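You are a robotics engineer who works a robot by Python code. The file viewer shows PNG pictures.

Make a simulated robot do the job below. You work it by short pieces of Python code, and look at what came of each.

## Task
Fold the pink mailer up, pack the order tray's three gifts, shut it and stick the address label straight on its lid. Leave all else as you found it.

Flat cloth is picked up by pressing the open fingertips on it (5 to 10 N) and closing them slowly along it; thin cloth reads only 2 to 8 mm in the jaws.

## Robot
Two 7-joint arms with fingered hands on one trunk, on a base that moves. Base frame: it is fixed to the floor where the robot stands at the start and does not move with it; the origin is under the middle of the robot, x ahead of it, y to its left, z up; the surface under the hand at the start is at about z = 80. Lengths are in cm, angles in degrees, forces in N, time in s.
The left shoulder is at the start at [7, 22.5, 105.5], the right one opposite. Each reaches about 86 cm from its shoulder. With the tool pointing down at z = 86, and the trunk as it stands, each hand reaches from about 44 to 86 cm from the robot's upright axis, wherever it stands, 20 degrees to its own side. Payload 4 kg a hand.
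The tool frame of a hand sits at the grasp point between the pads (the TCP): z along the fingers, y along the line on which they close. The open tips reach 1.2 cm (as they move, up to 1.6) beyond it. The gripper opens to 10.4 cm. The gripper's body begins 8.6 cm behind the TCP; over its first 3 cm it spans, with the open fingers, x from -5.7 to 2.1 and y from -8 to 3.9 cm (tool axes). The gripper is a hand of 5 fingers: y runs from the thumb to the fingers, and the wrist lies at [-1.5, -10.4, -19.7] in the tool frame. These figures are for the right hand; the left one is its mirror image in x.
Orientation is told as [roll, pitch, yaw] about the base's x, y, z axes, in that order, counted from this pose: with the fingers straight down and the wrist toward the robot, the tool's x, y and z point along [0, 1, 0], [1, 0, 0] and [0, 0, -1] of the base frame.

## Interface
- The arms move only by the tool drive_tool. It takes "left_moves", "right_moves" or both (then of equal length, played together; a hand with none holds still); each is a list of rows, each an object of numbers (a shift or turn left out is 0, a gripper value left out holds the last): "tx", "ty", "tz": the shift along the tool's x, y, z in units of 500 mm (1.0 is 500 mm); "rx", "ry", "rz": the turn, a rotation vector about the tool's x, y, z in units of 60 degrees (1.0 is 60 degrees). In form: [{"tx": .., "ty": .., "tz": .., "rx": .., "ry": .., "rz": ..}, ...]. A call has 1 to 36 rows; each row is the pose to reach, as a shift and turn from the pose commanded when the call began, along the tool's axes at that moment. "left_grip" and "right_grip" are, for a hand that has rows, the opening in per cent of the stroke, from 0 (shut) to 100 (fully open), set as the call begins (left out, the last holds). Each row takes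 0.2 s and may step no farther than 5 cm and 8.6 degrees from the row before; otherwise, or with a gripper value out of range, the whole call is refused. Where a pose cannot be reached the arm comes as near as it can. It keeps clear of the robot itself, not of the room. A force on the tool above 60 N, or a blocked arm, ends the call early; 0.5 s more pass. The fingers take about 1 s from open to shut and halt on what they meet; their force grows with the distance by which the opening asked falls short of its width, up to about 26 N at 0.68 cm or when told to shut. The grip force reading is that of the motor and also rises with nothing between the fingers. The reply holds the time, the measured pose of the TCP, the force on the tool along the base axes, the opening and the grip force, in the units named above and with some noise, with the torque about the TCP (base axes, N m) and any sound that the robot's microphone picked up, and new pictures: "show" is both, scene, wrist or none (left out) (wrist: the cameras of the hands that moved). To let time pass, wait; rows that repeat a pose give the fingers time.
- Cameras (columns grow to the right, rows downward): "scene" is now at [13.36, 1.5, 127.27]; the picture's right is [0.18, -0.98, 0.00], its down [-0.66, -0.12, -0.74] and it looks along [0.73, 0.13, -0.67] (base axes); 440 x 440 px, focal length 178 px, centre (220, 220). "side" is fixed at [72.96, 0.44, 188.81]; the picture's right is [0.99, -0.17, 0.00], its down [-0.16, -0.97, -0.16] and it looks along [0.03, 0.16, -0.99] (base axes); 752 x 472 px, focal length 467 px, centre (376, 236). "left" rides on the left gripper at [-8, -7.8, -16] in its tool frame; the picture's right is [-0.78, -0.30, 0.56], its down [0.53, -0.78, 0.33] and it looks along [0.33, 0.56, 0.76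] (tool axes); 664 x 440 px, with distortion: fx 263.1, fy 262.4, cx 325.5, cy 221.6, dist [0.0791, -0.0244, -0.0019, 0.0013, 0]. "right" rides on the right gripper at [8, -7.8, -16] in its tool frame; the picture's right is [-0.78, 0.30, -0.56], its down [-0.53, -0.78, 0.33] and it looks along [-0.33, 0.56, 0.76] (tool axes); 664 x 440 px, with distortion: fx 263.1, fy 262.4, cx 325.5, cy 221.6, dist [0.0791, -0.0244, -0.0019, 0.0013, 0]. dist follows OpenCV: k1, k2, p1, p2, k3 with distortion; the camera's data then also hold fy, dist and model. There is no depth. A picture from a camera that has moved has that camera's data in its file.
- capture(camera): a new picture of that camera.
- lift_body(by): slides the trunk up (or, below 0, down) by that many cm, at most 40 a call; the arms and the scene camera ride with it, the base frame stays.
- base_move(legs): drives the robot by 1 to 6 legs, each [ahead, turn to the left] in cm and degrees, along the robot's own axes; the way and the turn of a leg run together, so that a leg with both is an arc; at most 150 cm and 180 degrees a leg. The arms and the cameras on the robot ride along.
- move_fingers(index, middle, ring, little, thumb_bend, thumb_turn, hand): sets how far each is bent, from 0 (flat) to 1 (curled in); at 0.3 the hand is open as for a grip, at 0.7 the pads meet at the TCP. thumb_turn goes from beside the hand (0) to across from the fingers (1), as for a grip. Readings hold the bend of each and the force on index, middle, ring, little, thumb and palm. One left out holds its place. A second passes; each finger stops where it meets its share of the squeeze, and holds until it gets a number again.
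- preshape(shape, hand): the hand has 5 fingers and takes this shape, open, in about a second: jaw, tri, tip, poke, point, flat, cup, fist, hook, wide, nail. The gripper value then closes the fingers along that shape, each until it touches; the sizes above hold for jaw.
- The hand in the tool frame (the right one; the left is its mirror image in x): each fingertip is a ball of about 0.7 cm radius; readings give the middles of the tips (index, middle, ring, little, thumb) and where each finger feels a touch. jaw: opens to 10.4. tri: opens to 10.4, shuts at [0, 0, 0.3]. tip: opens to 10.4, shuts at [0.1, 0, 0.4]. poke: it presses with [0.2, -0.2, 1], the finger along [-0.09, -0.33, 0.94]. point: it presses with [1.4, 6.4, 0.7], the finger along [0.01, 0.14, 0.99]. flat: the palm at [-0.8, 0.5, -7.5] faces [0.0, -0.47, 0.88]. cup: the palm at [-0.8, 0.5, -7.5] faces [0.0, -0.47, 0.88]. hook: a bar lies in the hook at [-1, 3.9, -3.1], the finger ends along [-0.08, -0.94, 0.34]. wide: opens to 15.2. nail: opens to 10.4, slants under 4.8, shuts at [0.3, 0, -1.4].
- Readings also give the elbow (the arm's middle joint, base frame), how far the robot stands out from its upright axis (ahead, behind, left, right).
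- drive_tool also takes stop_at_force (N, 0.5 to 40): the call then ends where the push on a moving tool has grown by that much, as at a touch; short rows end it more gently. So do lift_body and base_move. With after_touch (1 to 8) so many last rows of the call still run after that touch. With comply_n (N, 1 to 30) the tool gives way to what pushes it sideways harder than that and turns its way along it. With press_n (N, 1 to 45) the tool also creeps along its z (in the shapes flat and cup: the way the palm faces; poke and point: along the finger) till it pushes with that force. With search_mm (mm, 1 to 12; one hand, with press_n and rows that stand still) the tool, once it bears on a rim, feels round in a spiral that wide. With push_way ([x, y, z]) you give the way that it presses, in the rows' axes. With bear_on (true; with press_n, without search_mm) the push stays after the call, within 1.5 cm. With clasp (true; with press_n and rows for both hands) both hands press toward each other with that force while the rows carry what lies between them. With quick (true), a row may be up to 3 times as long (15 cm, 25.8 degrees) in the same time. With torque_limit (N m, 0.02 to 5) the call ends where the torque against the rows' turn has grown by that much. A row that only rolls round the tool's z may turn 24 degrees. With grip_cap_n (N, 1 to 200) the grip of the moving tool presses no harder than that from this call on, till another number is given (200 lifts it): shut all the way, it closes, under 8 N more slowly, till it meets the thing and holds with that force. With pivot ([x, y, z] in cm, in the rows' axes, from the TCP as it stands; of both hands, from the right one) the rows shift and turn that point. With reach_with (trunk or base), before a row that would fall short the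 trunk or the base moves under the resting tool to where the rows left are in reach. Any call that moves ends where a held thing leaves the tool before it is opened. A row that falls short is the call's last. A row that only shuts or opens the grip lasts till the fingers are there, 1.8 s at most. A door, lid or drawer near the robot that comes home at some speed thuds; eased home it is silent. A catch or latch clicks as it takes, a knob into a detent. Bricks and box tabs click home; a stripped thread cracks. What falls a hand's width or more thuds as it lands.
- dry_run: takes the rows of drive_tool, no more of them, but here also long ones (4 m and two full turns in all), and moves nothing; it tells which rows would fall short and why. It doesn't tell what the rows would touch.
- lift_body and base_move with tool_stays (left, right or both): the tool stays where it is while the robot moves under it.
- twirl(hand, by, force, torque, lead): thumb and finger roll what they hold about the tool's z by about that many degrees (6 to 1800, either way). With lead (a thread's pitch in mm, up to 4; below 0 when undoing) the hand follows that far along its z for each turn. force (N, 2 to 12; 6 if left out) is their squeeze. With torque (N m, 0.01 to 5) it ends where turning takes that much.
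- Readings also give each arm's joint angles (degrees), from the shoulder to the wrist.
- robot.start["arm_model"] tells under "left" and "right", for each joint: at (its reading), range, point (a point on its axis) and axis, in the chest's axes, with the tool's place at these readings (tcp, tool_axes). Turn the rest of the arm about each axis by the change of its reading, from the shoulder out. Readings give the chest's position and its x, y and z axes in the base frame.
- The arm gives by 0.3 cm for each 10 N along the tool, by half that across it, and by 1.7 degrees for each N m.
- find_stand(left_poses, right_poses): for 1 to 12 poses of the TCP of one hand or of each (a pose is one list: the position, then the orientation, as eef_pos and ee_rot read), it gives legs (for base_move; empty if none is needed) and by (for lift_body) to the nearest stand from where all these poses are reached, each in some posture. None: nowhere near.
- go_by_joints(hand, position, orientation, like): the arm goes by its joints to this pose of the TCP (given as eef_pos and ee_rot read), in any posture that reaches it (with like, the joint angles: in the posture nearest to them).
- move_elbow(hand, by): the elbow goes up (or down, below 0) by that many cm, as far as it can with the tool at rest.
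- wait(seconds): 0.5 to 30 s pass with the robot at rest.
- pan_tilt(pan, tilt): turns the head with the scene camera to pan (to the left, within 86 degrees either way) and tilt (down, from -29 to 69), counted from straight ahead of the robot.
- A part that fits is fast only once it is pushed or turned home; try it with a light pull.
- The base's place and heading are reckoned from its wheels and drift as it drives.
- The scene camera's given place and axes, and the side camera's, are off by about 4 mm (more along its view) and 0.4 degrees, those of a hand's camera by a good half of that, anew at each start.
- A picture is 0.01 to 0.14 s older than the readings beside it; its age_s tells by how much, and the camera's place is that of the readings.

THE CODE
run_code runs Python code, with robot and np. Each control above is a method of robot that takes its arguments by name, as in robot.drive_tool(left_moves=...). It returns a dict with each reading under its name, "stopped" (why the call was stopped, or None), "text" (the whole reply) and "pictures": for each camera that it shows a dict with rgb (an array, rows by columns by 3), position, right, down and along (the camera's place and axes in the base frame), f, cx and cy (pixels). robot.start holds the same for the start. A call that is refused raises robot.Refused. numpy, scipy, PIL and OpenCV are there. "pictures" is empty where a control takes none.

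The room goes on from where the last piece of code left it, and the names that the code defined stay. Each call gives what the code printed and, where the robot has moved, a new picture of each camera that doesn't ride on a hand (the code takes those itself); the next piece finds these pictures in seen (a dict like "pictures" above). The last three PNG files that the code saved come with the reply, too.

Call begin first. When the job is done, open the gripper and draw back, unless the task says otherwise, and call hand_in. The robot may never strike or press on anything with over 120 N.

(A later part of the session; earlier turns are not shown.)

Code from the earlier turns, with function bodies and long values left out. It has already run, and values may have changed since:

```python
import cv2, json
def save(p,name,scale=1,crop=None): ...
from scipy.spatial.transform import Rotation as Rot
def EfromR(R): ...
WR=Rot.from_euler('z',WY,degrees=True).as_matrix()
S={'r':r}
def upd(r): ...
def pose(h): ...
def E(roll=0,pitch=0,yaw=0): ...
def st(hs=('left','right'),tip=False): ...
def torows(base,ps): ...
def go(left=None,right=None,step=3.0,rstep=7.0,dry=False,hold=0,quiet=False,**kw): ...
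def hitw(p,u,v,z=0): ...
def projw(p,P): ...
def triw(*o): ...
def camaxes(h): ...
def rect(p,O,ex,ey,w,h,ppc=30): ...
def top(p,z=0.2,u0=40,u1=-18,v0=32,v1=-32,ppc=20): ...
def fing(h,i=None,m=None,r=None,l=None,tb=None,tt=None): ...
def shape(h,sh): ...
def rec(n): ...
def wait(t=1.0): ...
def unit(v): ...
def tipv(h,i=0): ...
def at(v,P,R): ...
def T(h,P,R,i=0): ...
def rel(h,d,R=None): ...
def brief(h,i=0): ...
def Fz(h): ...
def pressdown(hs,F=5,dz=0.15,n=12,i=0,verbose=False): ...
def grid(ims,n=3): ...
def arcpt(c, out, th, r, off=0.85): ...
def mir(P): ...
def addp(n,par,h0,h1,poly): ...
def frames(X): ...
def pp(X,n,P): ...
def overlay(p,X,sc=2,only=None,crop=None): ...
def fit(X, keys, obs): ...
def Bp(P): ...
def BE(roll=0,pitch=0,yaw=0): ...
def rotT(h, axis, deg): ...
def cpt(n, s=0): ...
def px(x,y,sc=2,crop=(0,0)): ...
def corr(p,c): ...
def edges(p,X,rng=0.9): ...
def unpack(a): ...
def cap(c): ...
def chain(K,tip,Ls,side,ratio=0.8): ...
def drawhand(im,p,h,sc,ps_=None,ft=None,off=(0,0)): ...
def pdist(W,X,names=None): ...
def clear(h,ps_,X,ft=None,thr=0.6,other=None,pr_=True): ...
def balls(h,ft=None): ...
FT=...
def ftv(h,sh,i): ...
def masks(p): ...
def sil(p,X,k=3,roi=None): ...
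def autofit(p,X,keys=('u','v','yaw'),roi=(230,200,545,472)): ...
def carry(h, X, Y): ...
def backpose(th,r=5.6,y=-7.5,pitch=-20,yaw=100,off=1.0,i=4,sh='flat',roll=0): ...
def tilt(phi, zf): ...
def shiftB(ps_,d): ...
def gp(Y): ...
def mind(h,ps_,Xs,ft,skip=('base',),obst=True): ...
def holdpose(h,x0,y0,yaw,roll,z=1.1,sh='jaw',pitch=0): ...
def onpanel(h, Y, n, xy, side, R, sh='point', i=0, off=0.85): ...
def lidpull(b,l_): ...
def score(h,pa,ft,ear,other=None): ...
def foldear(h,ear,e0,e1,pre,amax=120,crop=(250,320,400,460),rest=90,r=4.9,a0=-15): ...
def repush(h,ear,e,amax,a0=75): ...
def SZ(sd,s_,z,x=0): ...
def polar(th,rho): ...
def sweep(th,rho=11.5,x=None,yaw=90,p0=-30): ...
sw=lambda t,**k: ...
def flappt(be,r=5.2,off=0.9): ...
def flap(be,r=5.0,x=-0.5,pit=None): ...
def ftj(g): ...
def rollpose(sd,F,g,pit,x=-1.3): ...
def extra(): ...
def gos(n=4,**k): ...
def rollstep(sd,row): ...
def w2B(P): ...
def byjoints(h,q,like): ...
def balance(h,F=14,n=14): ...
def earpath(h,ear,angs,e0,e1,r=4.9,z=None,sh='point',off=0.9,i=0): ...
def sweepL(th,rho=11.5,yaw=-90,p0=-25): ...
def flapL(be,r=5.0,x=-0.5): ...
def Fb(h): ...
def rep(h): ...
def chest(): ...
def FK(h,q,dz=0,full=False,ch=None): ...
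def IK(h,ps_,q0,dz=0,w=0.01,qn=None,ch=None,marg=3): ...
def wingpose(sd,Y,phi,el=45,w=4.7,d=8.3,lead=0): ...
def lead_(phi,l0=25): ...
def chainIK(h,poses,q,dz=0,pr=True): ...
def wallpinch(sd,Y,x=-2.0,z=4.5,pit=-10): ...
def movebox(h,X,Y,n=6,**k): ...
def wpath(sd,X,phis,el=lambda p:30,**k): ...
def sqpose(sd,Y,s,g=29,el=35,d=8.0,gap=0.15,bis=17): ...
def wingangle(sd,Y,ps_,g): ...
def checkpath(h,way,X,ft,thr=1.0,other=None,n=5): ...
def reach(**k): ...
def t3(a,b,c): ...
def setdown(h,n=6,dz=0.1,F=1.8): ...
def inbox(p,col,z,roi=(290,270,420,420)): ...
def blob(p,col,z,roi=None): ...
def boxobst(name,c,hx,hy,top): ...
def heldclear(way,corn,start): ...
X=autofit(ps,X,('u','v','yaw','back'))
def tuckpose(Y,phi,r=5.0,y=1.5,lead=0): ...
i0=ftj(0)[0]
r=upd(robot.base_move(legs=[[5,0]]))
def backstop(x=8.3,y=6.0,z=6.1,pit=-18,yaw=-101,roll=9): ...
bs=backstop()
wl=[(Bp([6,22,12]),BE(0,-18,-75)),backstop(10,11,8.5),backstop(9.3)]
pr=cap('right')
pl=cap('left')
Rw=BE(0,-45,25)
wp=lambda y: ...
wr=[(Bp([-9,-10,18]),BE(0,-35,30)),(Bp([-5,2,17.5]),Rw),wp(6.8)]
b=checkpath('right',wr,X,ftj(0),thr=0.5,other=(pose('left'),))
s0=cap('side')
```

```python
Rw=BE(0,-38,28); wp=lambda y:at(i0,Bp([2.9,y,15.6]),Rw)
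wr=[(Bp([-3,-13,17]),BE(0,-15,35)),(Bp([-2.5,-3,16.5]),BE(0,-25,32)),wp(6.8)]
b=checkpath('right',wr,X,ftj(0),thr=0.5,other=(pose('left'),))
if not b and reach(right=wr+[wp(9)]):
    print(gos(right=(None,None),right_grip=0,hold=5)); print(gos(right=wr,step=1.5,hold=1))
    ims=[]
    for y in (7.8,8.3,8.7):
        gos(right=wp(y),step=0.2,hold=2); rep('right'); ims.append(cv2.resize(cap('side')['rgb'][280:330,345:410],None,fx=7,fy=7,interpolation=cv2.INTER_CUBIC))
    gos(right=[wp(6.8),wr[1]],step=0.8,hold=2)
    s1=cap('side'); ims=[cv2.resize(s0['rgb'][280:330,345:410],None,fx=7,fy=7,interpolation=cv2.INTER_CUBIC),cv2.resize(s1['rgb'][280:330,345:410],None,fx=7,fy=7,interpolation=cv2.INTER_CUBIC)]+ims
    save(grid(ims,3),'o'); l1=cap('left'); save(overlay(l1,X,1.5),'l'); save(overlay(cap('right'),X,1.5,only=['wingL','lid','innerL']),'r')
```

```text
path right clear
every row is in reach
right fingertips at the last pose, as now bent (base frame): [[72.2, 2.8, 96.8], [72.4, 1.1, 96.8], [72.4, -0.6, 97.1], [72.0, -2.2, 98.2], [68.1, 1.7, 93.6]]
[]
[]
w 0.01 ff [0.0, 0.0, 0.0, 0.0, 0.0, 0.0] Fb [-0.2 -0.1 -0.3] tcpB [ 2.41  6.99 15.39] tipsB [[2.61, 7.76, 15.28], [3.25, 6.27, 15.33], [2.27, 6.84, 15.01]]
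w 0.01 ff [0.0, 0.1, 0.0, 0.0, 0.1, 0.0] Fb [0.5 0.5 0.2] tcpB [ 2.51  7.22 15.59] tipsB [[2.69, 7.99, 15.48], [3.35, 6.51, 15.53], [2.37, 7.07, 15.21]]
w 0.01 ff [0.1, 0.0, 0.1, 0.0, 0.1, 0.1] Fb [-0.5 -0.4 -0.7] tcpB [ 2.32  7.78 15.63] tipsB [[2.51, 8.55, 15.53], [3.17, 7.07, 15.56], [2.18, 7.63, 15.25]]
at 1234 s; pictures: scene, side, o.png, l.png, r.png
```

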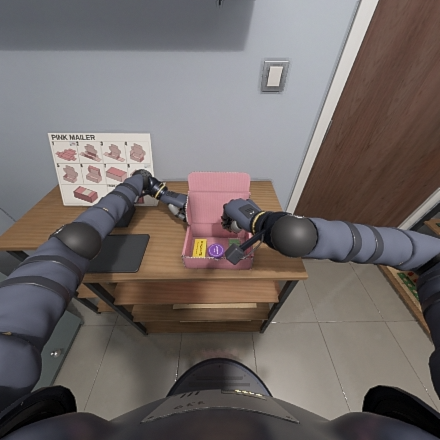

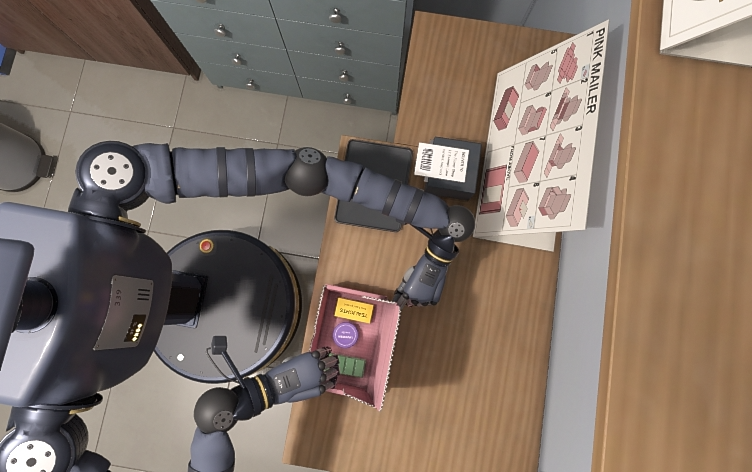

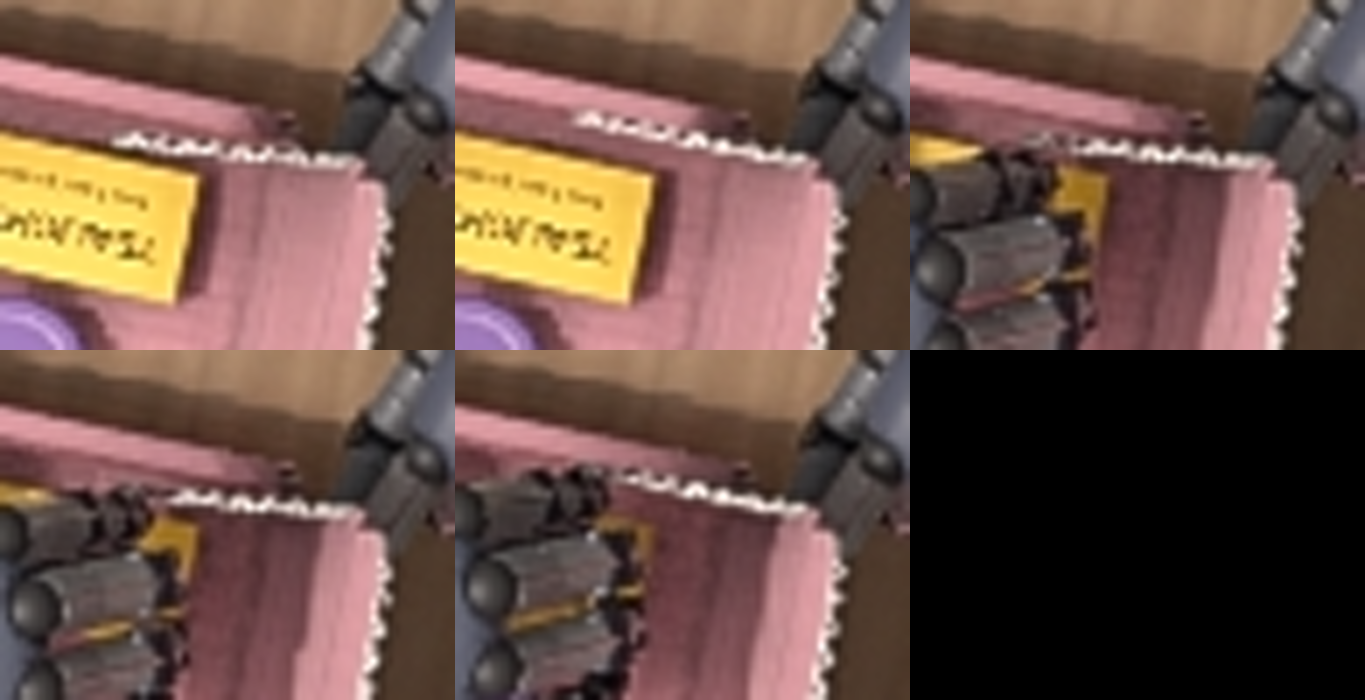

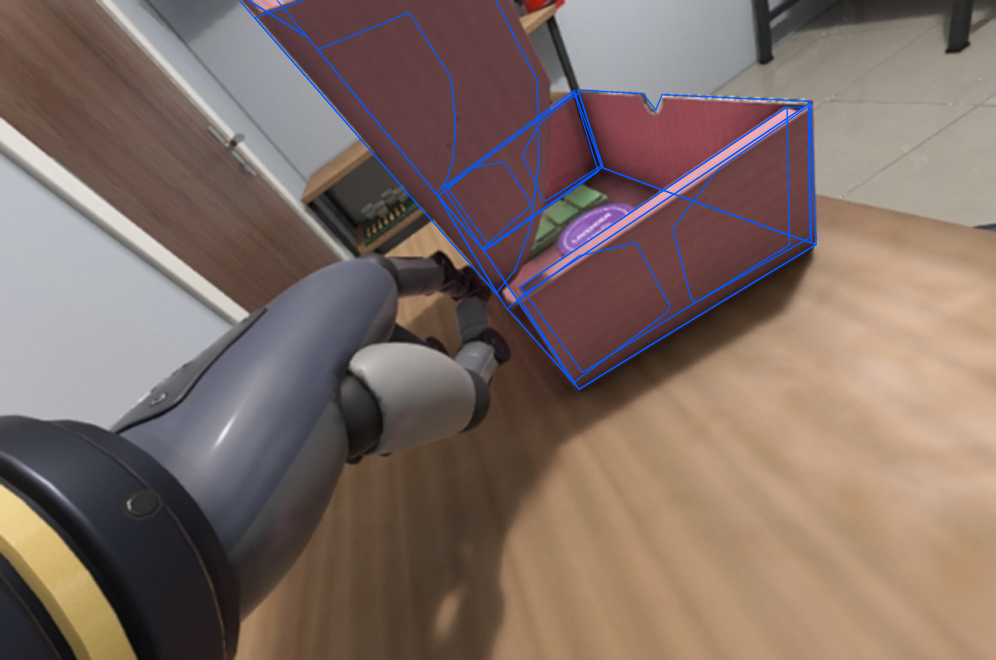

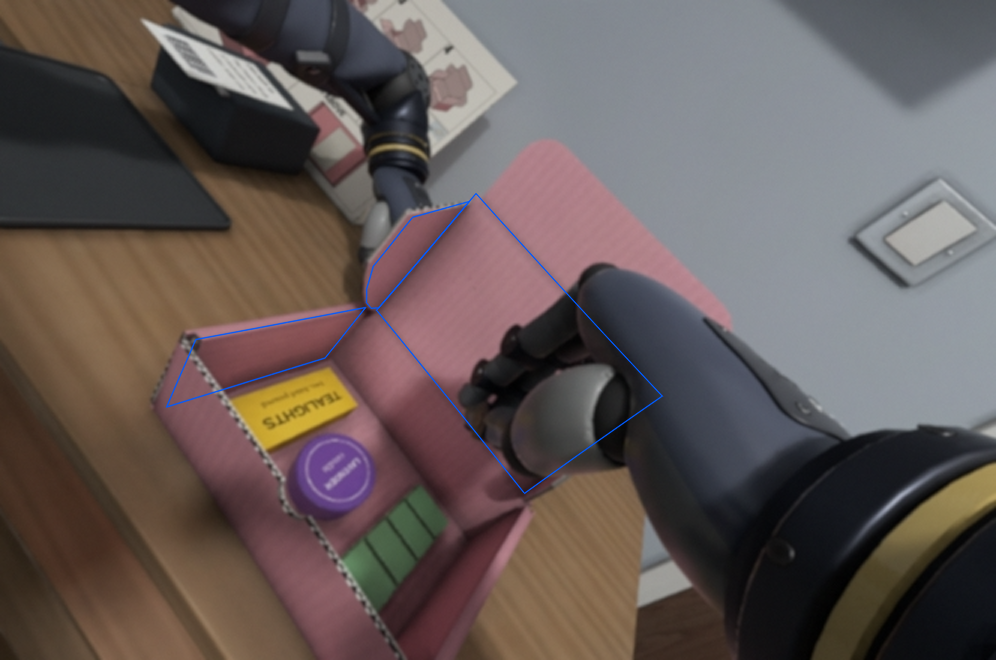

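```python
X['wingL']=92.5
def tuckpose(Y,phi,r=4.7,y=1.5,lead=0,side=25):
    P=pp(dict(Y,tuck=phi),'tuck',[26.76+r,y,0]); M=frames(dict(Y,tuck=phi+lead))['tuck'][:3,:3]; s=np.radians(side)
    yy=-M[:,2]; z=-M[:,0]*np.cos(s)+M[:,1]*np.sin(s); return at([0,0,0.3],P,np.stack([np.cross(yy,z),yy,z],1))
tpath=lambda Y,phis:[tuckpose(Y,p,lead=lead_(p,15)) for p in phis]
for phi in (0,50,80,100):
    P=tpath(X,[phi])[0]; print(phi,end=' '); clear('right',P,dict(X,tuck=phi),ftj(3),thr=1.5,other=(pose('left'),))
_=chainIK('right',tpath(X,(0,25,50,75,100)),np.array(S['r']['right_joint angles']))
t0=tpath(X,[0])[0]; ta=(t0[0]-t0[1][:,2]*5,t0[1])
wr=[(Bp([-1,-3,27]),BE(0,-20,20)),(Bp([3,-1,31]),t0[1]),ta]
b=checkpath('right',wr,X,ftj(36),thr=0.8,other=(pose('left'),)); clear('right',t0,X,ftj(36),thr=1.0)
if not b and reach(right=wr+[t0]+tpath(X,range(10,101,10))):
    print(gos(right=wr,right_grip=36,step=2,hold=1)); st('right')
    print(gos(left=backstop(8.3),step=0.15,hold=2)); rep('left')
    save(overlay(cap('right'),X,1.5,only=['tuck','lid']),'r'); save(overlay(cap('side'),X,3,crop=(230,220,480,472),only=['tuck','base']),'o')
```

```text
0 tuck:idx3-0.0,th3+0.0,mid3+0.1,ring3+0.3
50 tuck:idx3+0.0,mid3+0.1,th3+0.1,ring3+0.2
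80 tuck:idx3+0.0,mid3+0.0,th3+0.1,ring3+0.1
100 front:wrist+0.7  tuck:idx3+0.0,mid3+0.0,th3+0.1,ring3+0.1
    (0.1, [79, 24, -61, 106, 46, -82, 79])
    (0.1, [73, 28, -66, 120, 22, -79, 85])
    (0.1, [65, 30, -74, 128, -9, -76, 90])
    (0.1, [58, 32, -85, 125, -45, -71, 99])
    (0.1, [57, 30, -97, 109, -82, -76, 117])
path right clear
clear
every row is in reach
right fingertips at the last pose, as now bent (base frame): [[69.2, -4.2, 100.0], [69.3, -5.9, 99.9], [69.1, -7.6, 100.1], [68.0, -9.2, 100.3], [69.1, -4.9, 99.3]]
[]
  > right joints allow a turn about the tool's z of: [140.0, -210.0]
right p [ 3.45 -1.18 29.32] e [24.8 -8.9 -2.3] F [ 0.   0.5 -0.5] w 3.5 gf 0.1 ff [0.0, 0.1, 0.0, 0.0, 0.0, 0.1] q [83, 26, -57, 106, 52, -86, 77] elb [-18. -36.  29.]
[]
w 9.57 ff [0.1, 0.1, 0.0, 0.0, 0.0, 0.0] Fb [ 0.4 -0.1  0.1] tcpB [10.39 11.67  3.67] tipsB [[8.24, 6.04, 5.85], [12.59, 13.78, 8.7], [8.82, 9.9, 7.45]]
at 1238 s; pictures: scene, side, r.png, o.png
```

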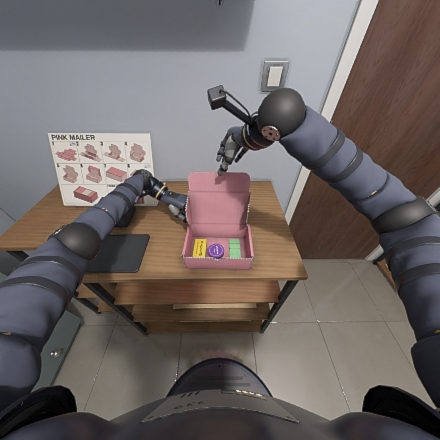

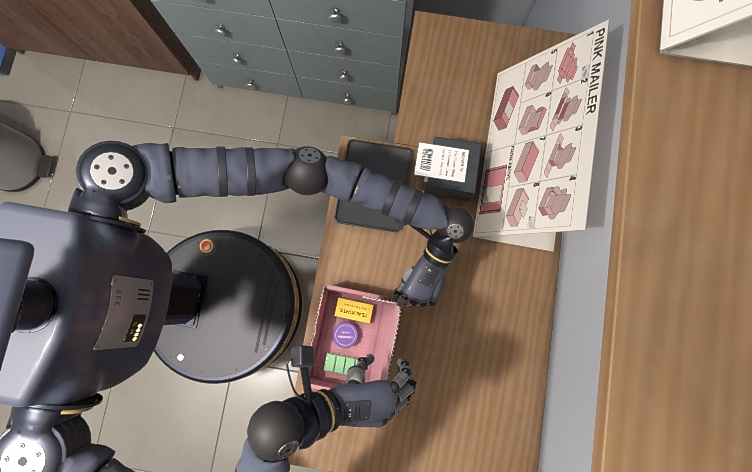

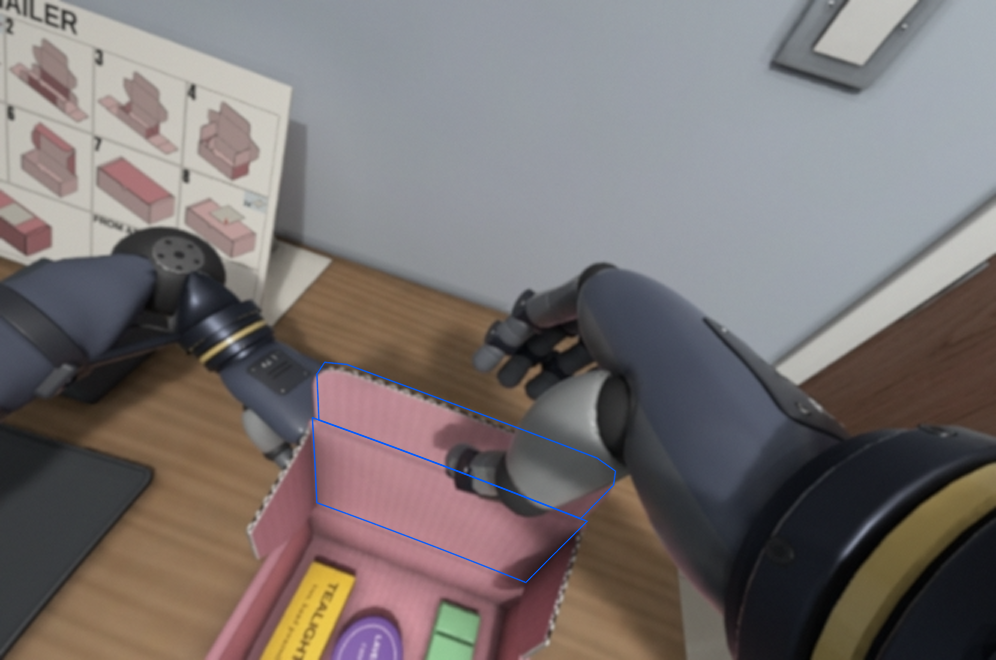

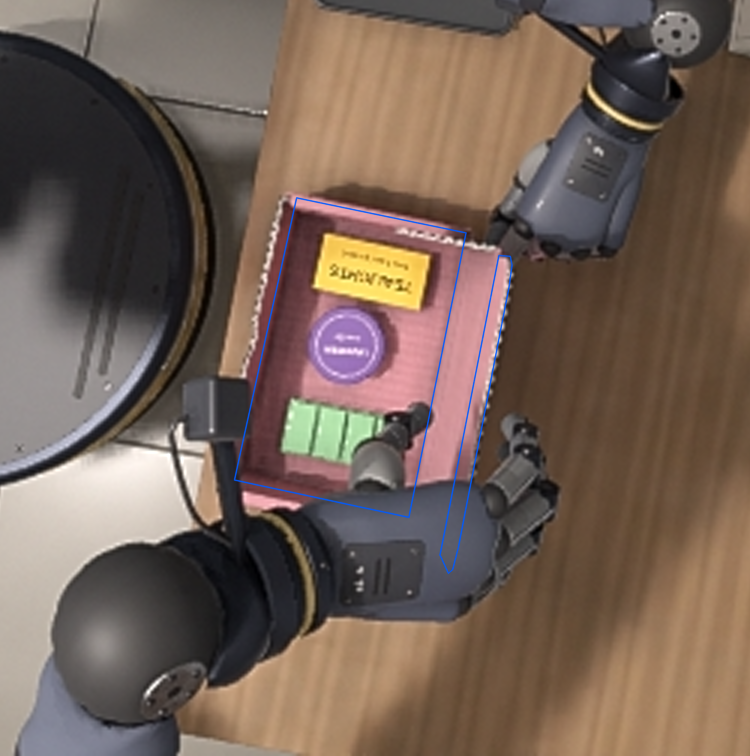

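```python
tpath=lambda Y,phis:[tuckpose(Y,p,lead=lead_(p,15)-max(0,p-80)*0.3,y=3.0) for p in phis]
t0=tpath(X,[0])[0]
print(gos(right=[(t0[0]-t0[1][:,2]*4,t0[1]),t0],step=0.8,hold=1))
print(gos(right=(None,None),right_grip=0,grip_cap_n=24,hold=7)); rep('right')
ims=[]; ims2=[]
for phi in (12,24,36,48,60):
    ex=gos(right=tpath(X,[phi-8,phi-4,phi]),step=0.3,rstep=2); print(phi,ex,'L',Fb('left'),S['r']['left_finger forces'][0],end=' '); rep('right')
    if phi in(24,60): ims.append(overlay(cap('side'),dict(X,tuck=phi),4,only=['lid','base','tuck'],crop=(295,260,420,440))); ims2.append(overlay(cap('left'),dict(X,tuck=phi),1.5,only=['lid','base','tuck','back','wingL'],crop=(80,0,580,280)))
    if S['r'].get('stopped') or np.linalg.norm(Fb('right'))>14: break
save(np.hstack(ims),'o'); save(np.vstack(ims2),'l'); save(overlay(cap('right'),dict(X,tuck=phi),1.5,only=['tuck','lid','back']),'r')
```

```text
[]
[]
w 0.02 ff [15.9, 3.9, 3.1, 1.0, 24.2, 0.1] Fb [-0.5 -0.7  0.2] tcpB [ 9.23  2.96 25.08] tipsB [[9.94, 3.93, 25.2], [9.98, 2.05, 24.43], [8.72, 3.31, 24.8]]
12 [] L [ 0.8 -0.1 -0.2] 0.6 w 0.02 ff [16.1, 3.7, 3.1, 0.9, 24.0, 0.0] Fb [-0.7  1.1 -0.1] tcpB [ 8.17  2.84 25.15] tipsB [[9.0, 3.75, 25.29], [9.02, 1.93, 24.64], [7.81, 3.03, 24.73]]
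24 [] L [ 1.6 -0.1  0.1] 1.2 w 0.02 ff [17.6, 4.4, 3.2, 1.0, 25.9, 0.1] Fb [-0.3  1.   4.3] tcpB [ 7.16  2.88 25.02] tipsB [[7.98, 3.77, 25.22], [8.08, 1.97, 24.65], [6.87, 3.06, 24.54]]
36 [] L [ 2.  -0.3 -1.1] 2.4 w 0.02 ff [17.5, 5.3, 3.2, 1.1, 25.3, 0.0] Fb [-0.9  3.5 10.6] tcpB [ 6.29  3.06 24.85] tipsB [[7.11, 3.7, 25.25], [7.25, 2.16, 24.65], [6.08, 3.25, 24.48]]
48 [] L [ 3.2 -0.3 -1.9] 3.2 w 0.05 ff [15.8, 7.1, 4.4, 3.4, 25.1, 0.0] Fb [-1.1  3.7 16.9] tcpB [ 5.35  3.   24.2 ] tipsB [[6.2, 3.75, 24.9], [6.45, 2.24, 24.29], [5.26, 3.31, 24.1]]
at 1250 s; pictures: scene, side, o.png, l.png, r.png
```

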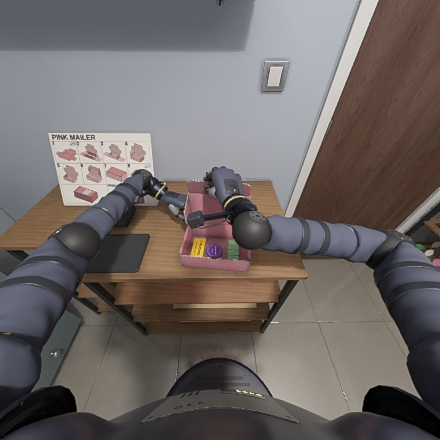

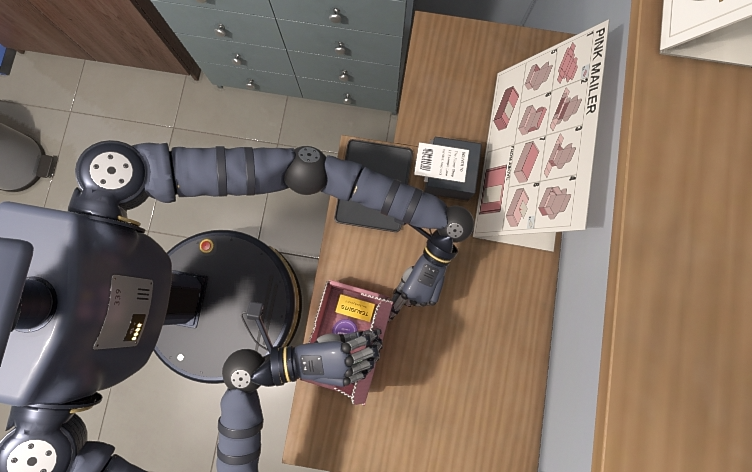

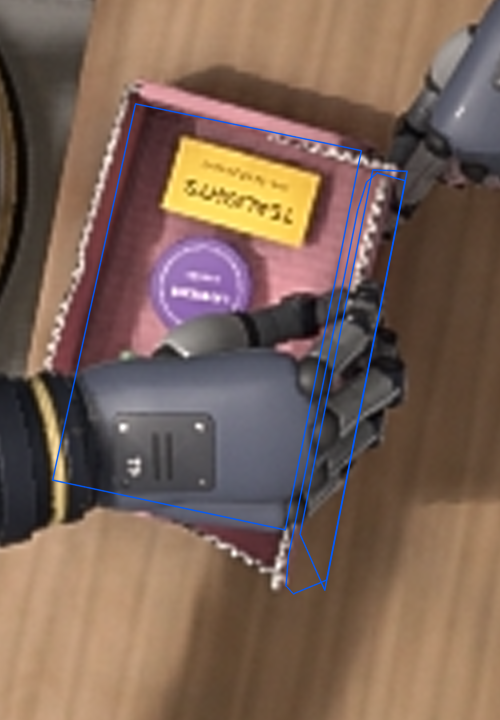

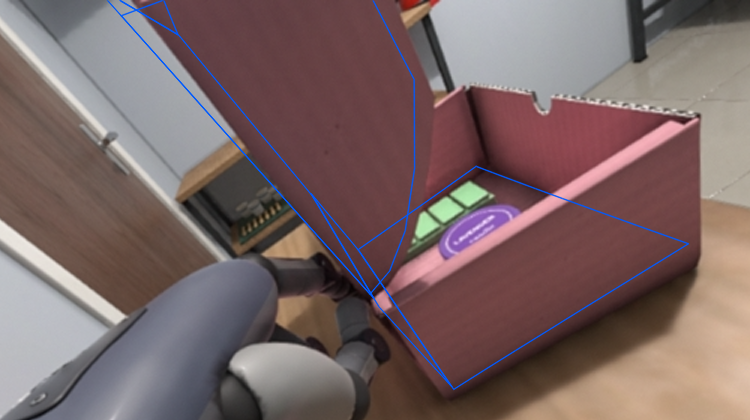

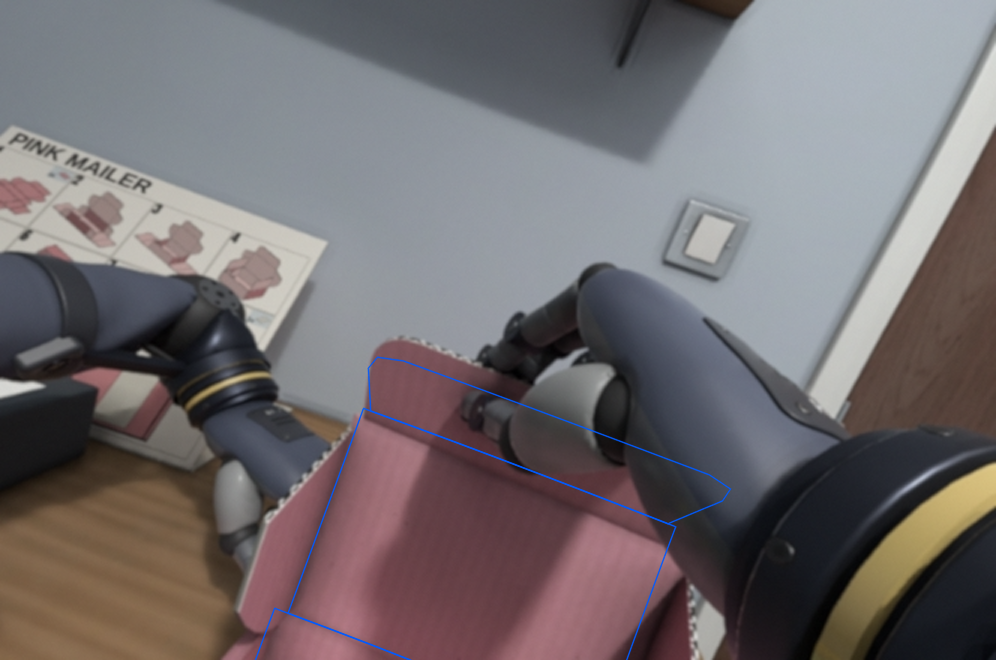

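```python
rep('right'); rep('left'); print(S['r']['right_touch'] if 'right_touch' in S['r'] else [l for l in S['r']['text'].split('\n') if 'touch' in l or 'torque' in l])
ps=cap('side'); pl=cap('left'); pr=cap('right'); pc=cap('scene')
save(ps,'s',6,crop=(290,265,420,420)); save(pl,'l',2); save(pc,'c',8,crop=(165,155,275,280))
```

```text
w 0.05 ff [15.8, 7.1, 4.4, 3.4, 25.1, 0.0] Fb [-1.1  3.7 16.9] tcpB [ 5.35  3.   24.2 ] tipsB [[6.2, 3.75, 24.9], [6.45, 2.24, 24.29], [5.26, 3.31, 24.1]]
w 9.62 ff [3.2, 0.0, 0.0, 0.0, 0.1, 0.1] Fb [ 3.2 -0.3 -1.9] tcpB [10.4  11.61  3.83] tipsB [[8.23, 6.09, 6.05], [12.58, 13.74, 8.85], [8.83, 9.84, 7.61]]
[[0.76, 0.72, 0.36], [-0.93, 0.37, 0.24], [-2.76, 0.03, -0.02], [-4.2, 0.12, -1.39], [0.19, 0.32, 0.24]]
at 1250 s; pictures: s.png, l.png, c.png
```

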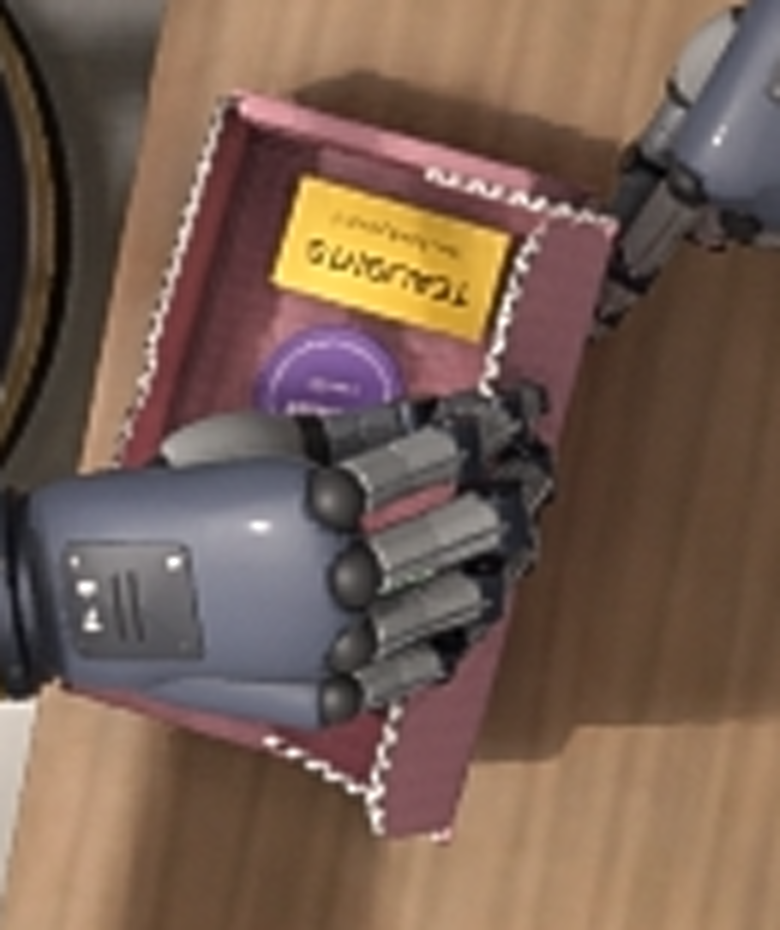

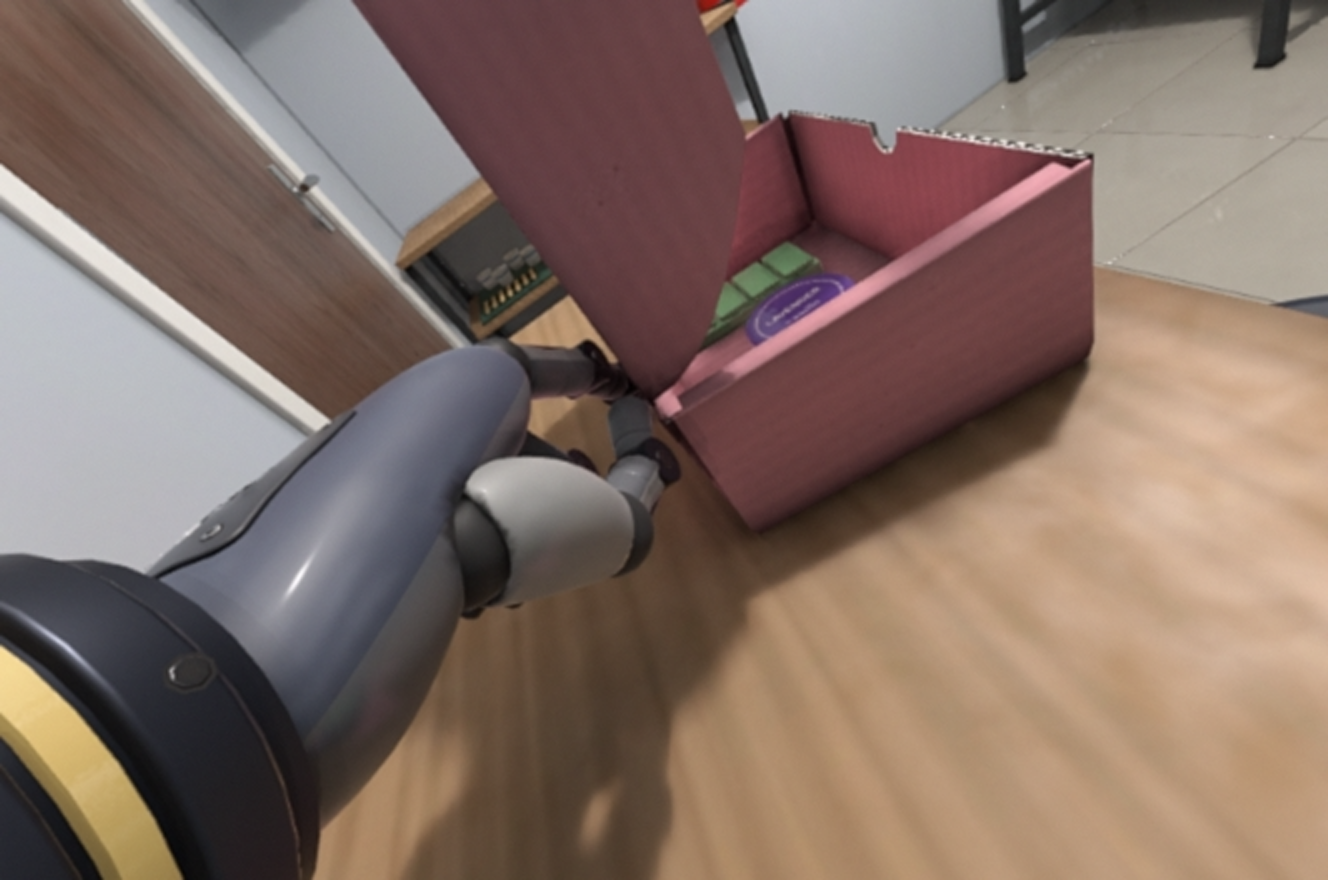

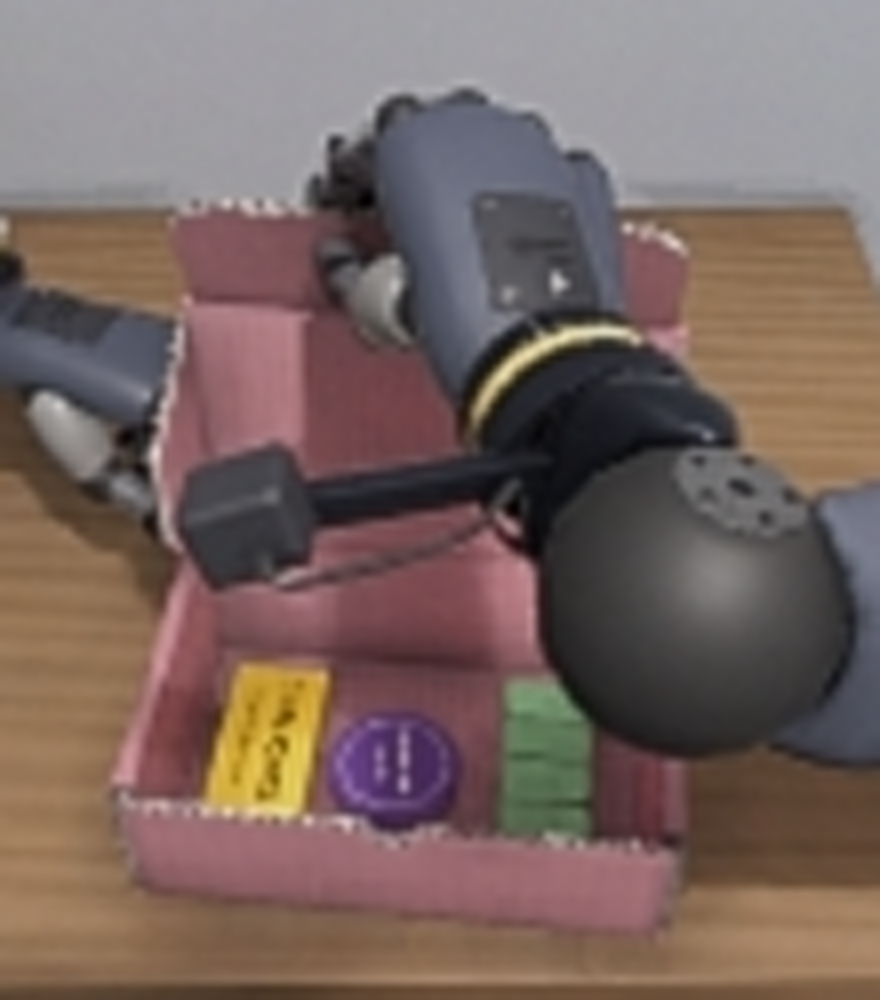

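```python
c6=(290,265)
obs=[(ps,'front',(-13.8,10.6),px(226,99,6,c6)),(ps,'lid',(26.76,9.6),px(613,222,6,c6)),(ps,'lid',(26.76,-9.6),px(447,838,6,c6)),
 (ps,'wingL',(23.9,16.0),px(428,176,6,c6)),(ps,'wingR',(23.9,-16.0),px(268,742,6,c6)),
 (ps,'tuck',(33.4,7.5),px(527,258,6,c6)),(ps,'tuck',(33.4,-7.5),px(378,790,6,c6)),
 (pl,'front',(-13.8,10.6),px(1090,154)),(pl,'front',(-13.8,-10.6),px(790,113)),(pl,'base',(-6.73,10.95),px(1092,350)),(pl,'base',(6.73,10.95),px(757,531)),
 (pr,'tuck',(33.4,7.5),px(402,338,1.5)),(pr,'lid',(26.76,9.6),px(362,412,1.5)),(pr,'wingL',(23.9,16.0),px(268,513,1.5))]
Y=fit(dict(X,tuck=25,lid=5),['u','v','yaw','back','lid','tuck'],obs)
Y2=fit(dict(Y,pitch=0),['u','v','yaw','back','lid','tuck','pitch','z'],obs)
for Z in (Y,):
    for n_,p_ in (('hinge',('lid',(13.76,3))),('ridge',('lid',(26.76,3))),('tip',('tuck',(33.4,3)))): print(n_,w2B(pp(Z,*p_)))
P,R=pose('right'); print('touch',[w2B(P+R@np.array(t)).round(2) for t in S['r']['right_touch']])
r=wait(1.0); r=S['r']; print(Fb('right'),[ (k,r[k]) for k in r if 'torque' in k], Rot.from_euler('z',-X['yaw'],degrees=True).as_matrix()@WR.T@np.array(r['right_torque']))
save(overlay(ps,Y,5,crop=(290,265,420,420)),'o'); save(overlay(pr,Y,1.5),'r'); save(overlay(pl,Y,1.5),'l')
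```

```text
{'u': -5.27, 'v': 0.62, 'yaw': -6.45, 'back': 86.59, 'lid': 1.16, 'tuck': 29.08} res [1.1 0.8 1.2 0.4 0.6 3.3 3.5 0.9 1.9 1.9 0.9 2.4 2.2 3. ]
{'u': -5.3, 'v': 0.58, 'yaw': -6.3, 'back': 89.31, 'lid': -3.34, 'tuck': 30.11, 'pitch': -0.13, 'z': 0.1} res [0.8 0.6 1.1 0.9 0.9 3.  3.3 1.1 1.7 1.9 1.3 2.8 2.4 2.9]
hinge [7.13 3.18 7.21]
ridge [ 7.64  3.14 20.2 ]
tip [ 4.65  3.35 26.13]
touch [array([ 5.83,  3.84, 24.73]), array([ 6.05,  2.26, 24.06]), array([ 6.22,  0.5 , 23.44]), array([ 5.82, -1.39, 23.94]), array([ 5.66,  3.28, 24.34])]
[-1.9  5.3 14.9] [('left_torque', [0.07, 0.05, 0.2]), ('right_torque', [-0.29, 0.03, 0.2])] [-0.28 -0.08  0.2 ]
at 1251 s; pictures: scene, side, o.png, r.png, l.png
```

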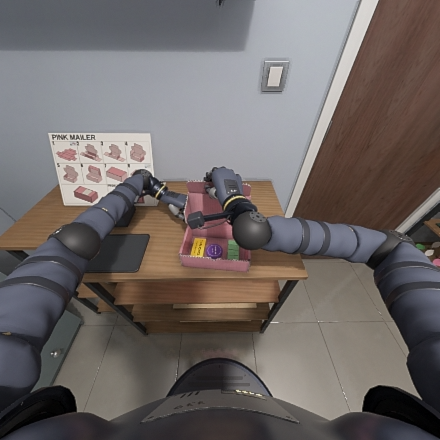

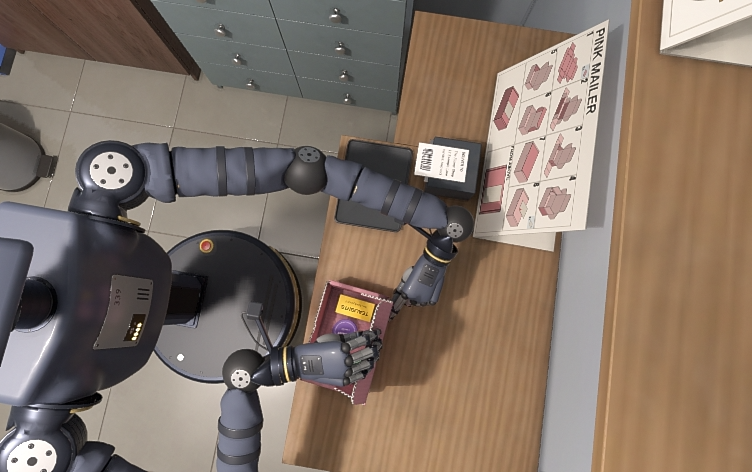

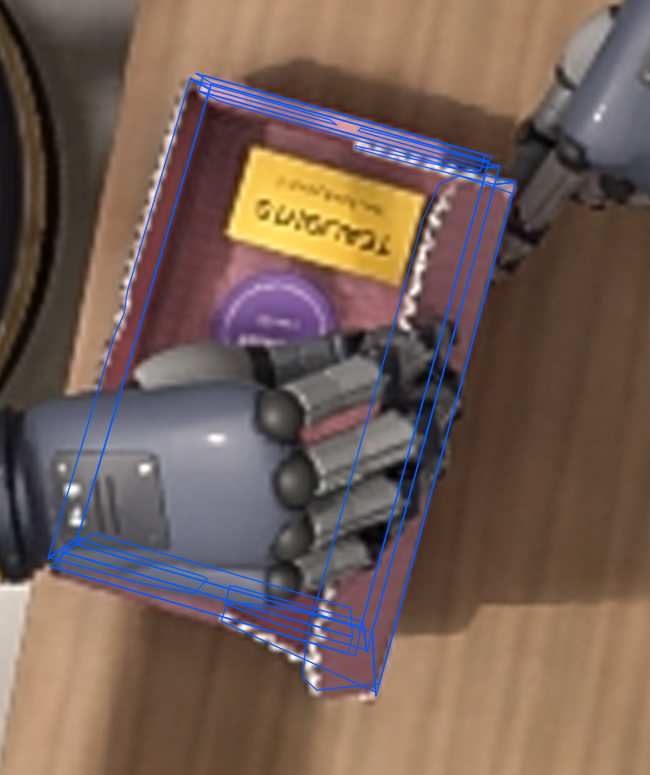

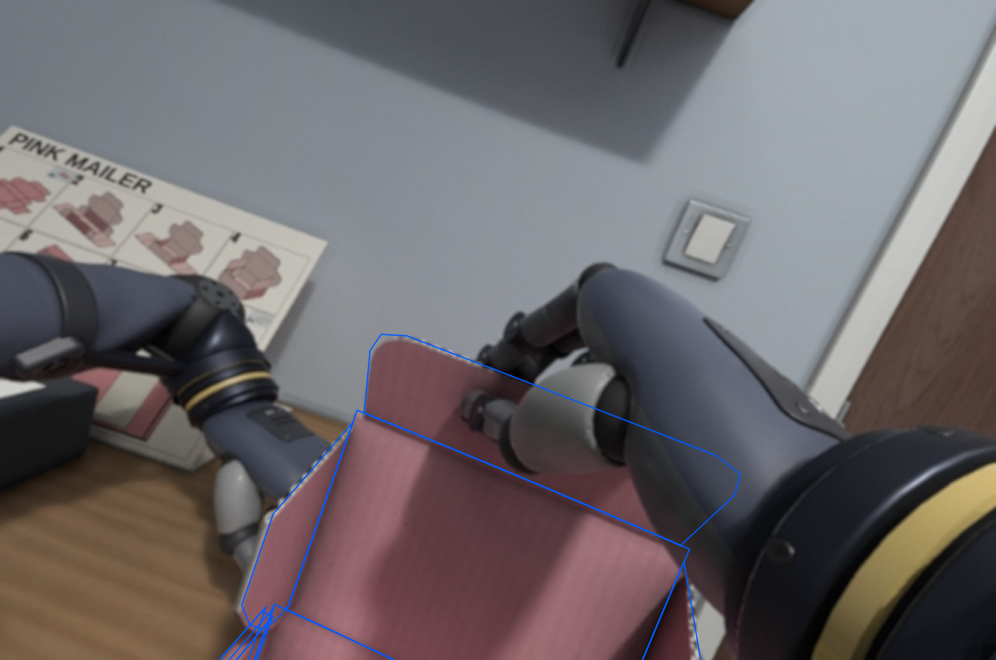

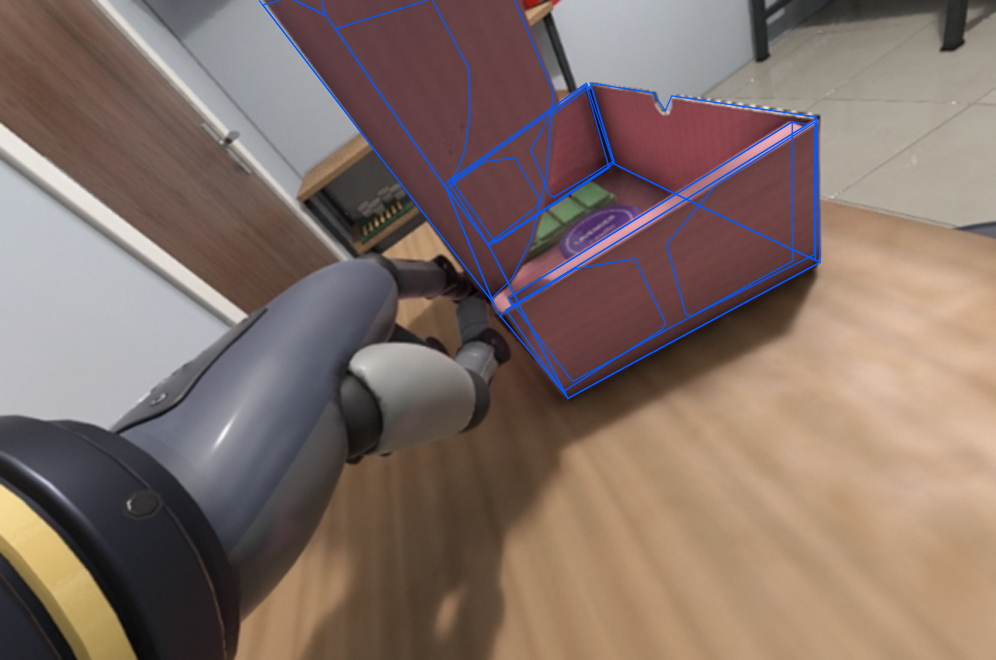

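```python
Z=dict(X,back=89,lid=0)
tp2=lambda p:tuckpose(Z,p,r=4.55,y=3.15,lead=max(0,47-p)*0.9+np.interp(p,[30,50,80,100],[0,3,2,-4]))
print(w2B(tp2(32)[0]))
ims=[]
for phi in (33,40,48,56,64,72,80):
    ex=gos(right=tp2(phi),step=0.2,rstep=2,hold=1); print(phi,ex,'L',Fb('left'),end=' '); rep('right')
    if phi in(48,80): ims.append(overlay(cap('side'),dict(Z,tuck=phi),4,only=['lid','base','tuck'],crop=(290,260,420,440)))
    if S['r'].get('stopped') or np.linalg.norm(Fb('right'))>18: break
save(np.hstack(ims),'o'); pr=cap('right'); save(overlay(pr,dict(Z,tuck=phi),1.5,only=['tuck','lid','back']),'r'); pl=cap('left'); save(overlay(pl,dict(Z,tuck=phi),1.5),'l')
```

```text
[ 4.55  3.02 24.32]
33 [] L [ 2.9 -0.5  0.2] w 0.0 ff [14.3, 5.8, 5.3, 3.9, 24.7, 0.0] Fb [-1.   4.8 14.2] tcpB [ 4.45  2.96 24.08] tipsB [[5.33, 3.7, 24.74], [5.61, 1.99, 24.08], [4.43, 3.36, 23.89]]
40 [] L [ 3.8  0.1 -0.4] w 0.0 ff [15.3, 5.9, 5.3, 3.5, 24.8, 0.0] Fb [-0.7  3.3 14.2] tcpB [ 4.14  2.99 24.14] tipsB [[5.0, 3.74, 24.82], [5.3, 2.03, 24.17], [4.13, 3.39, 23.95]]
48 [] L [ 3.  -0.2 -0.8] w 0.0 ff [14.7, 7.7, 5.6, 5.1, 24.2, 0.1] Fb [-2.6  4.2 19.1] tcpB [ 3.27  3.01 23.66] tipsB [[4.1, 3.75, 24.39], [4.56, 2.05, 23.82], [3.27, 3.41, 23.47]]
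at 1255 s; pictures: scene, side, o.png, r.png, l.png
```

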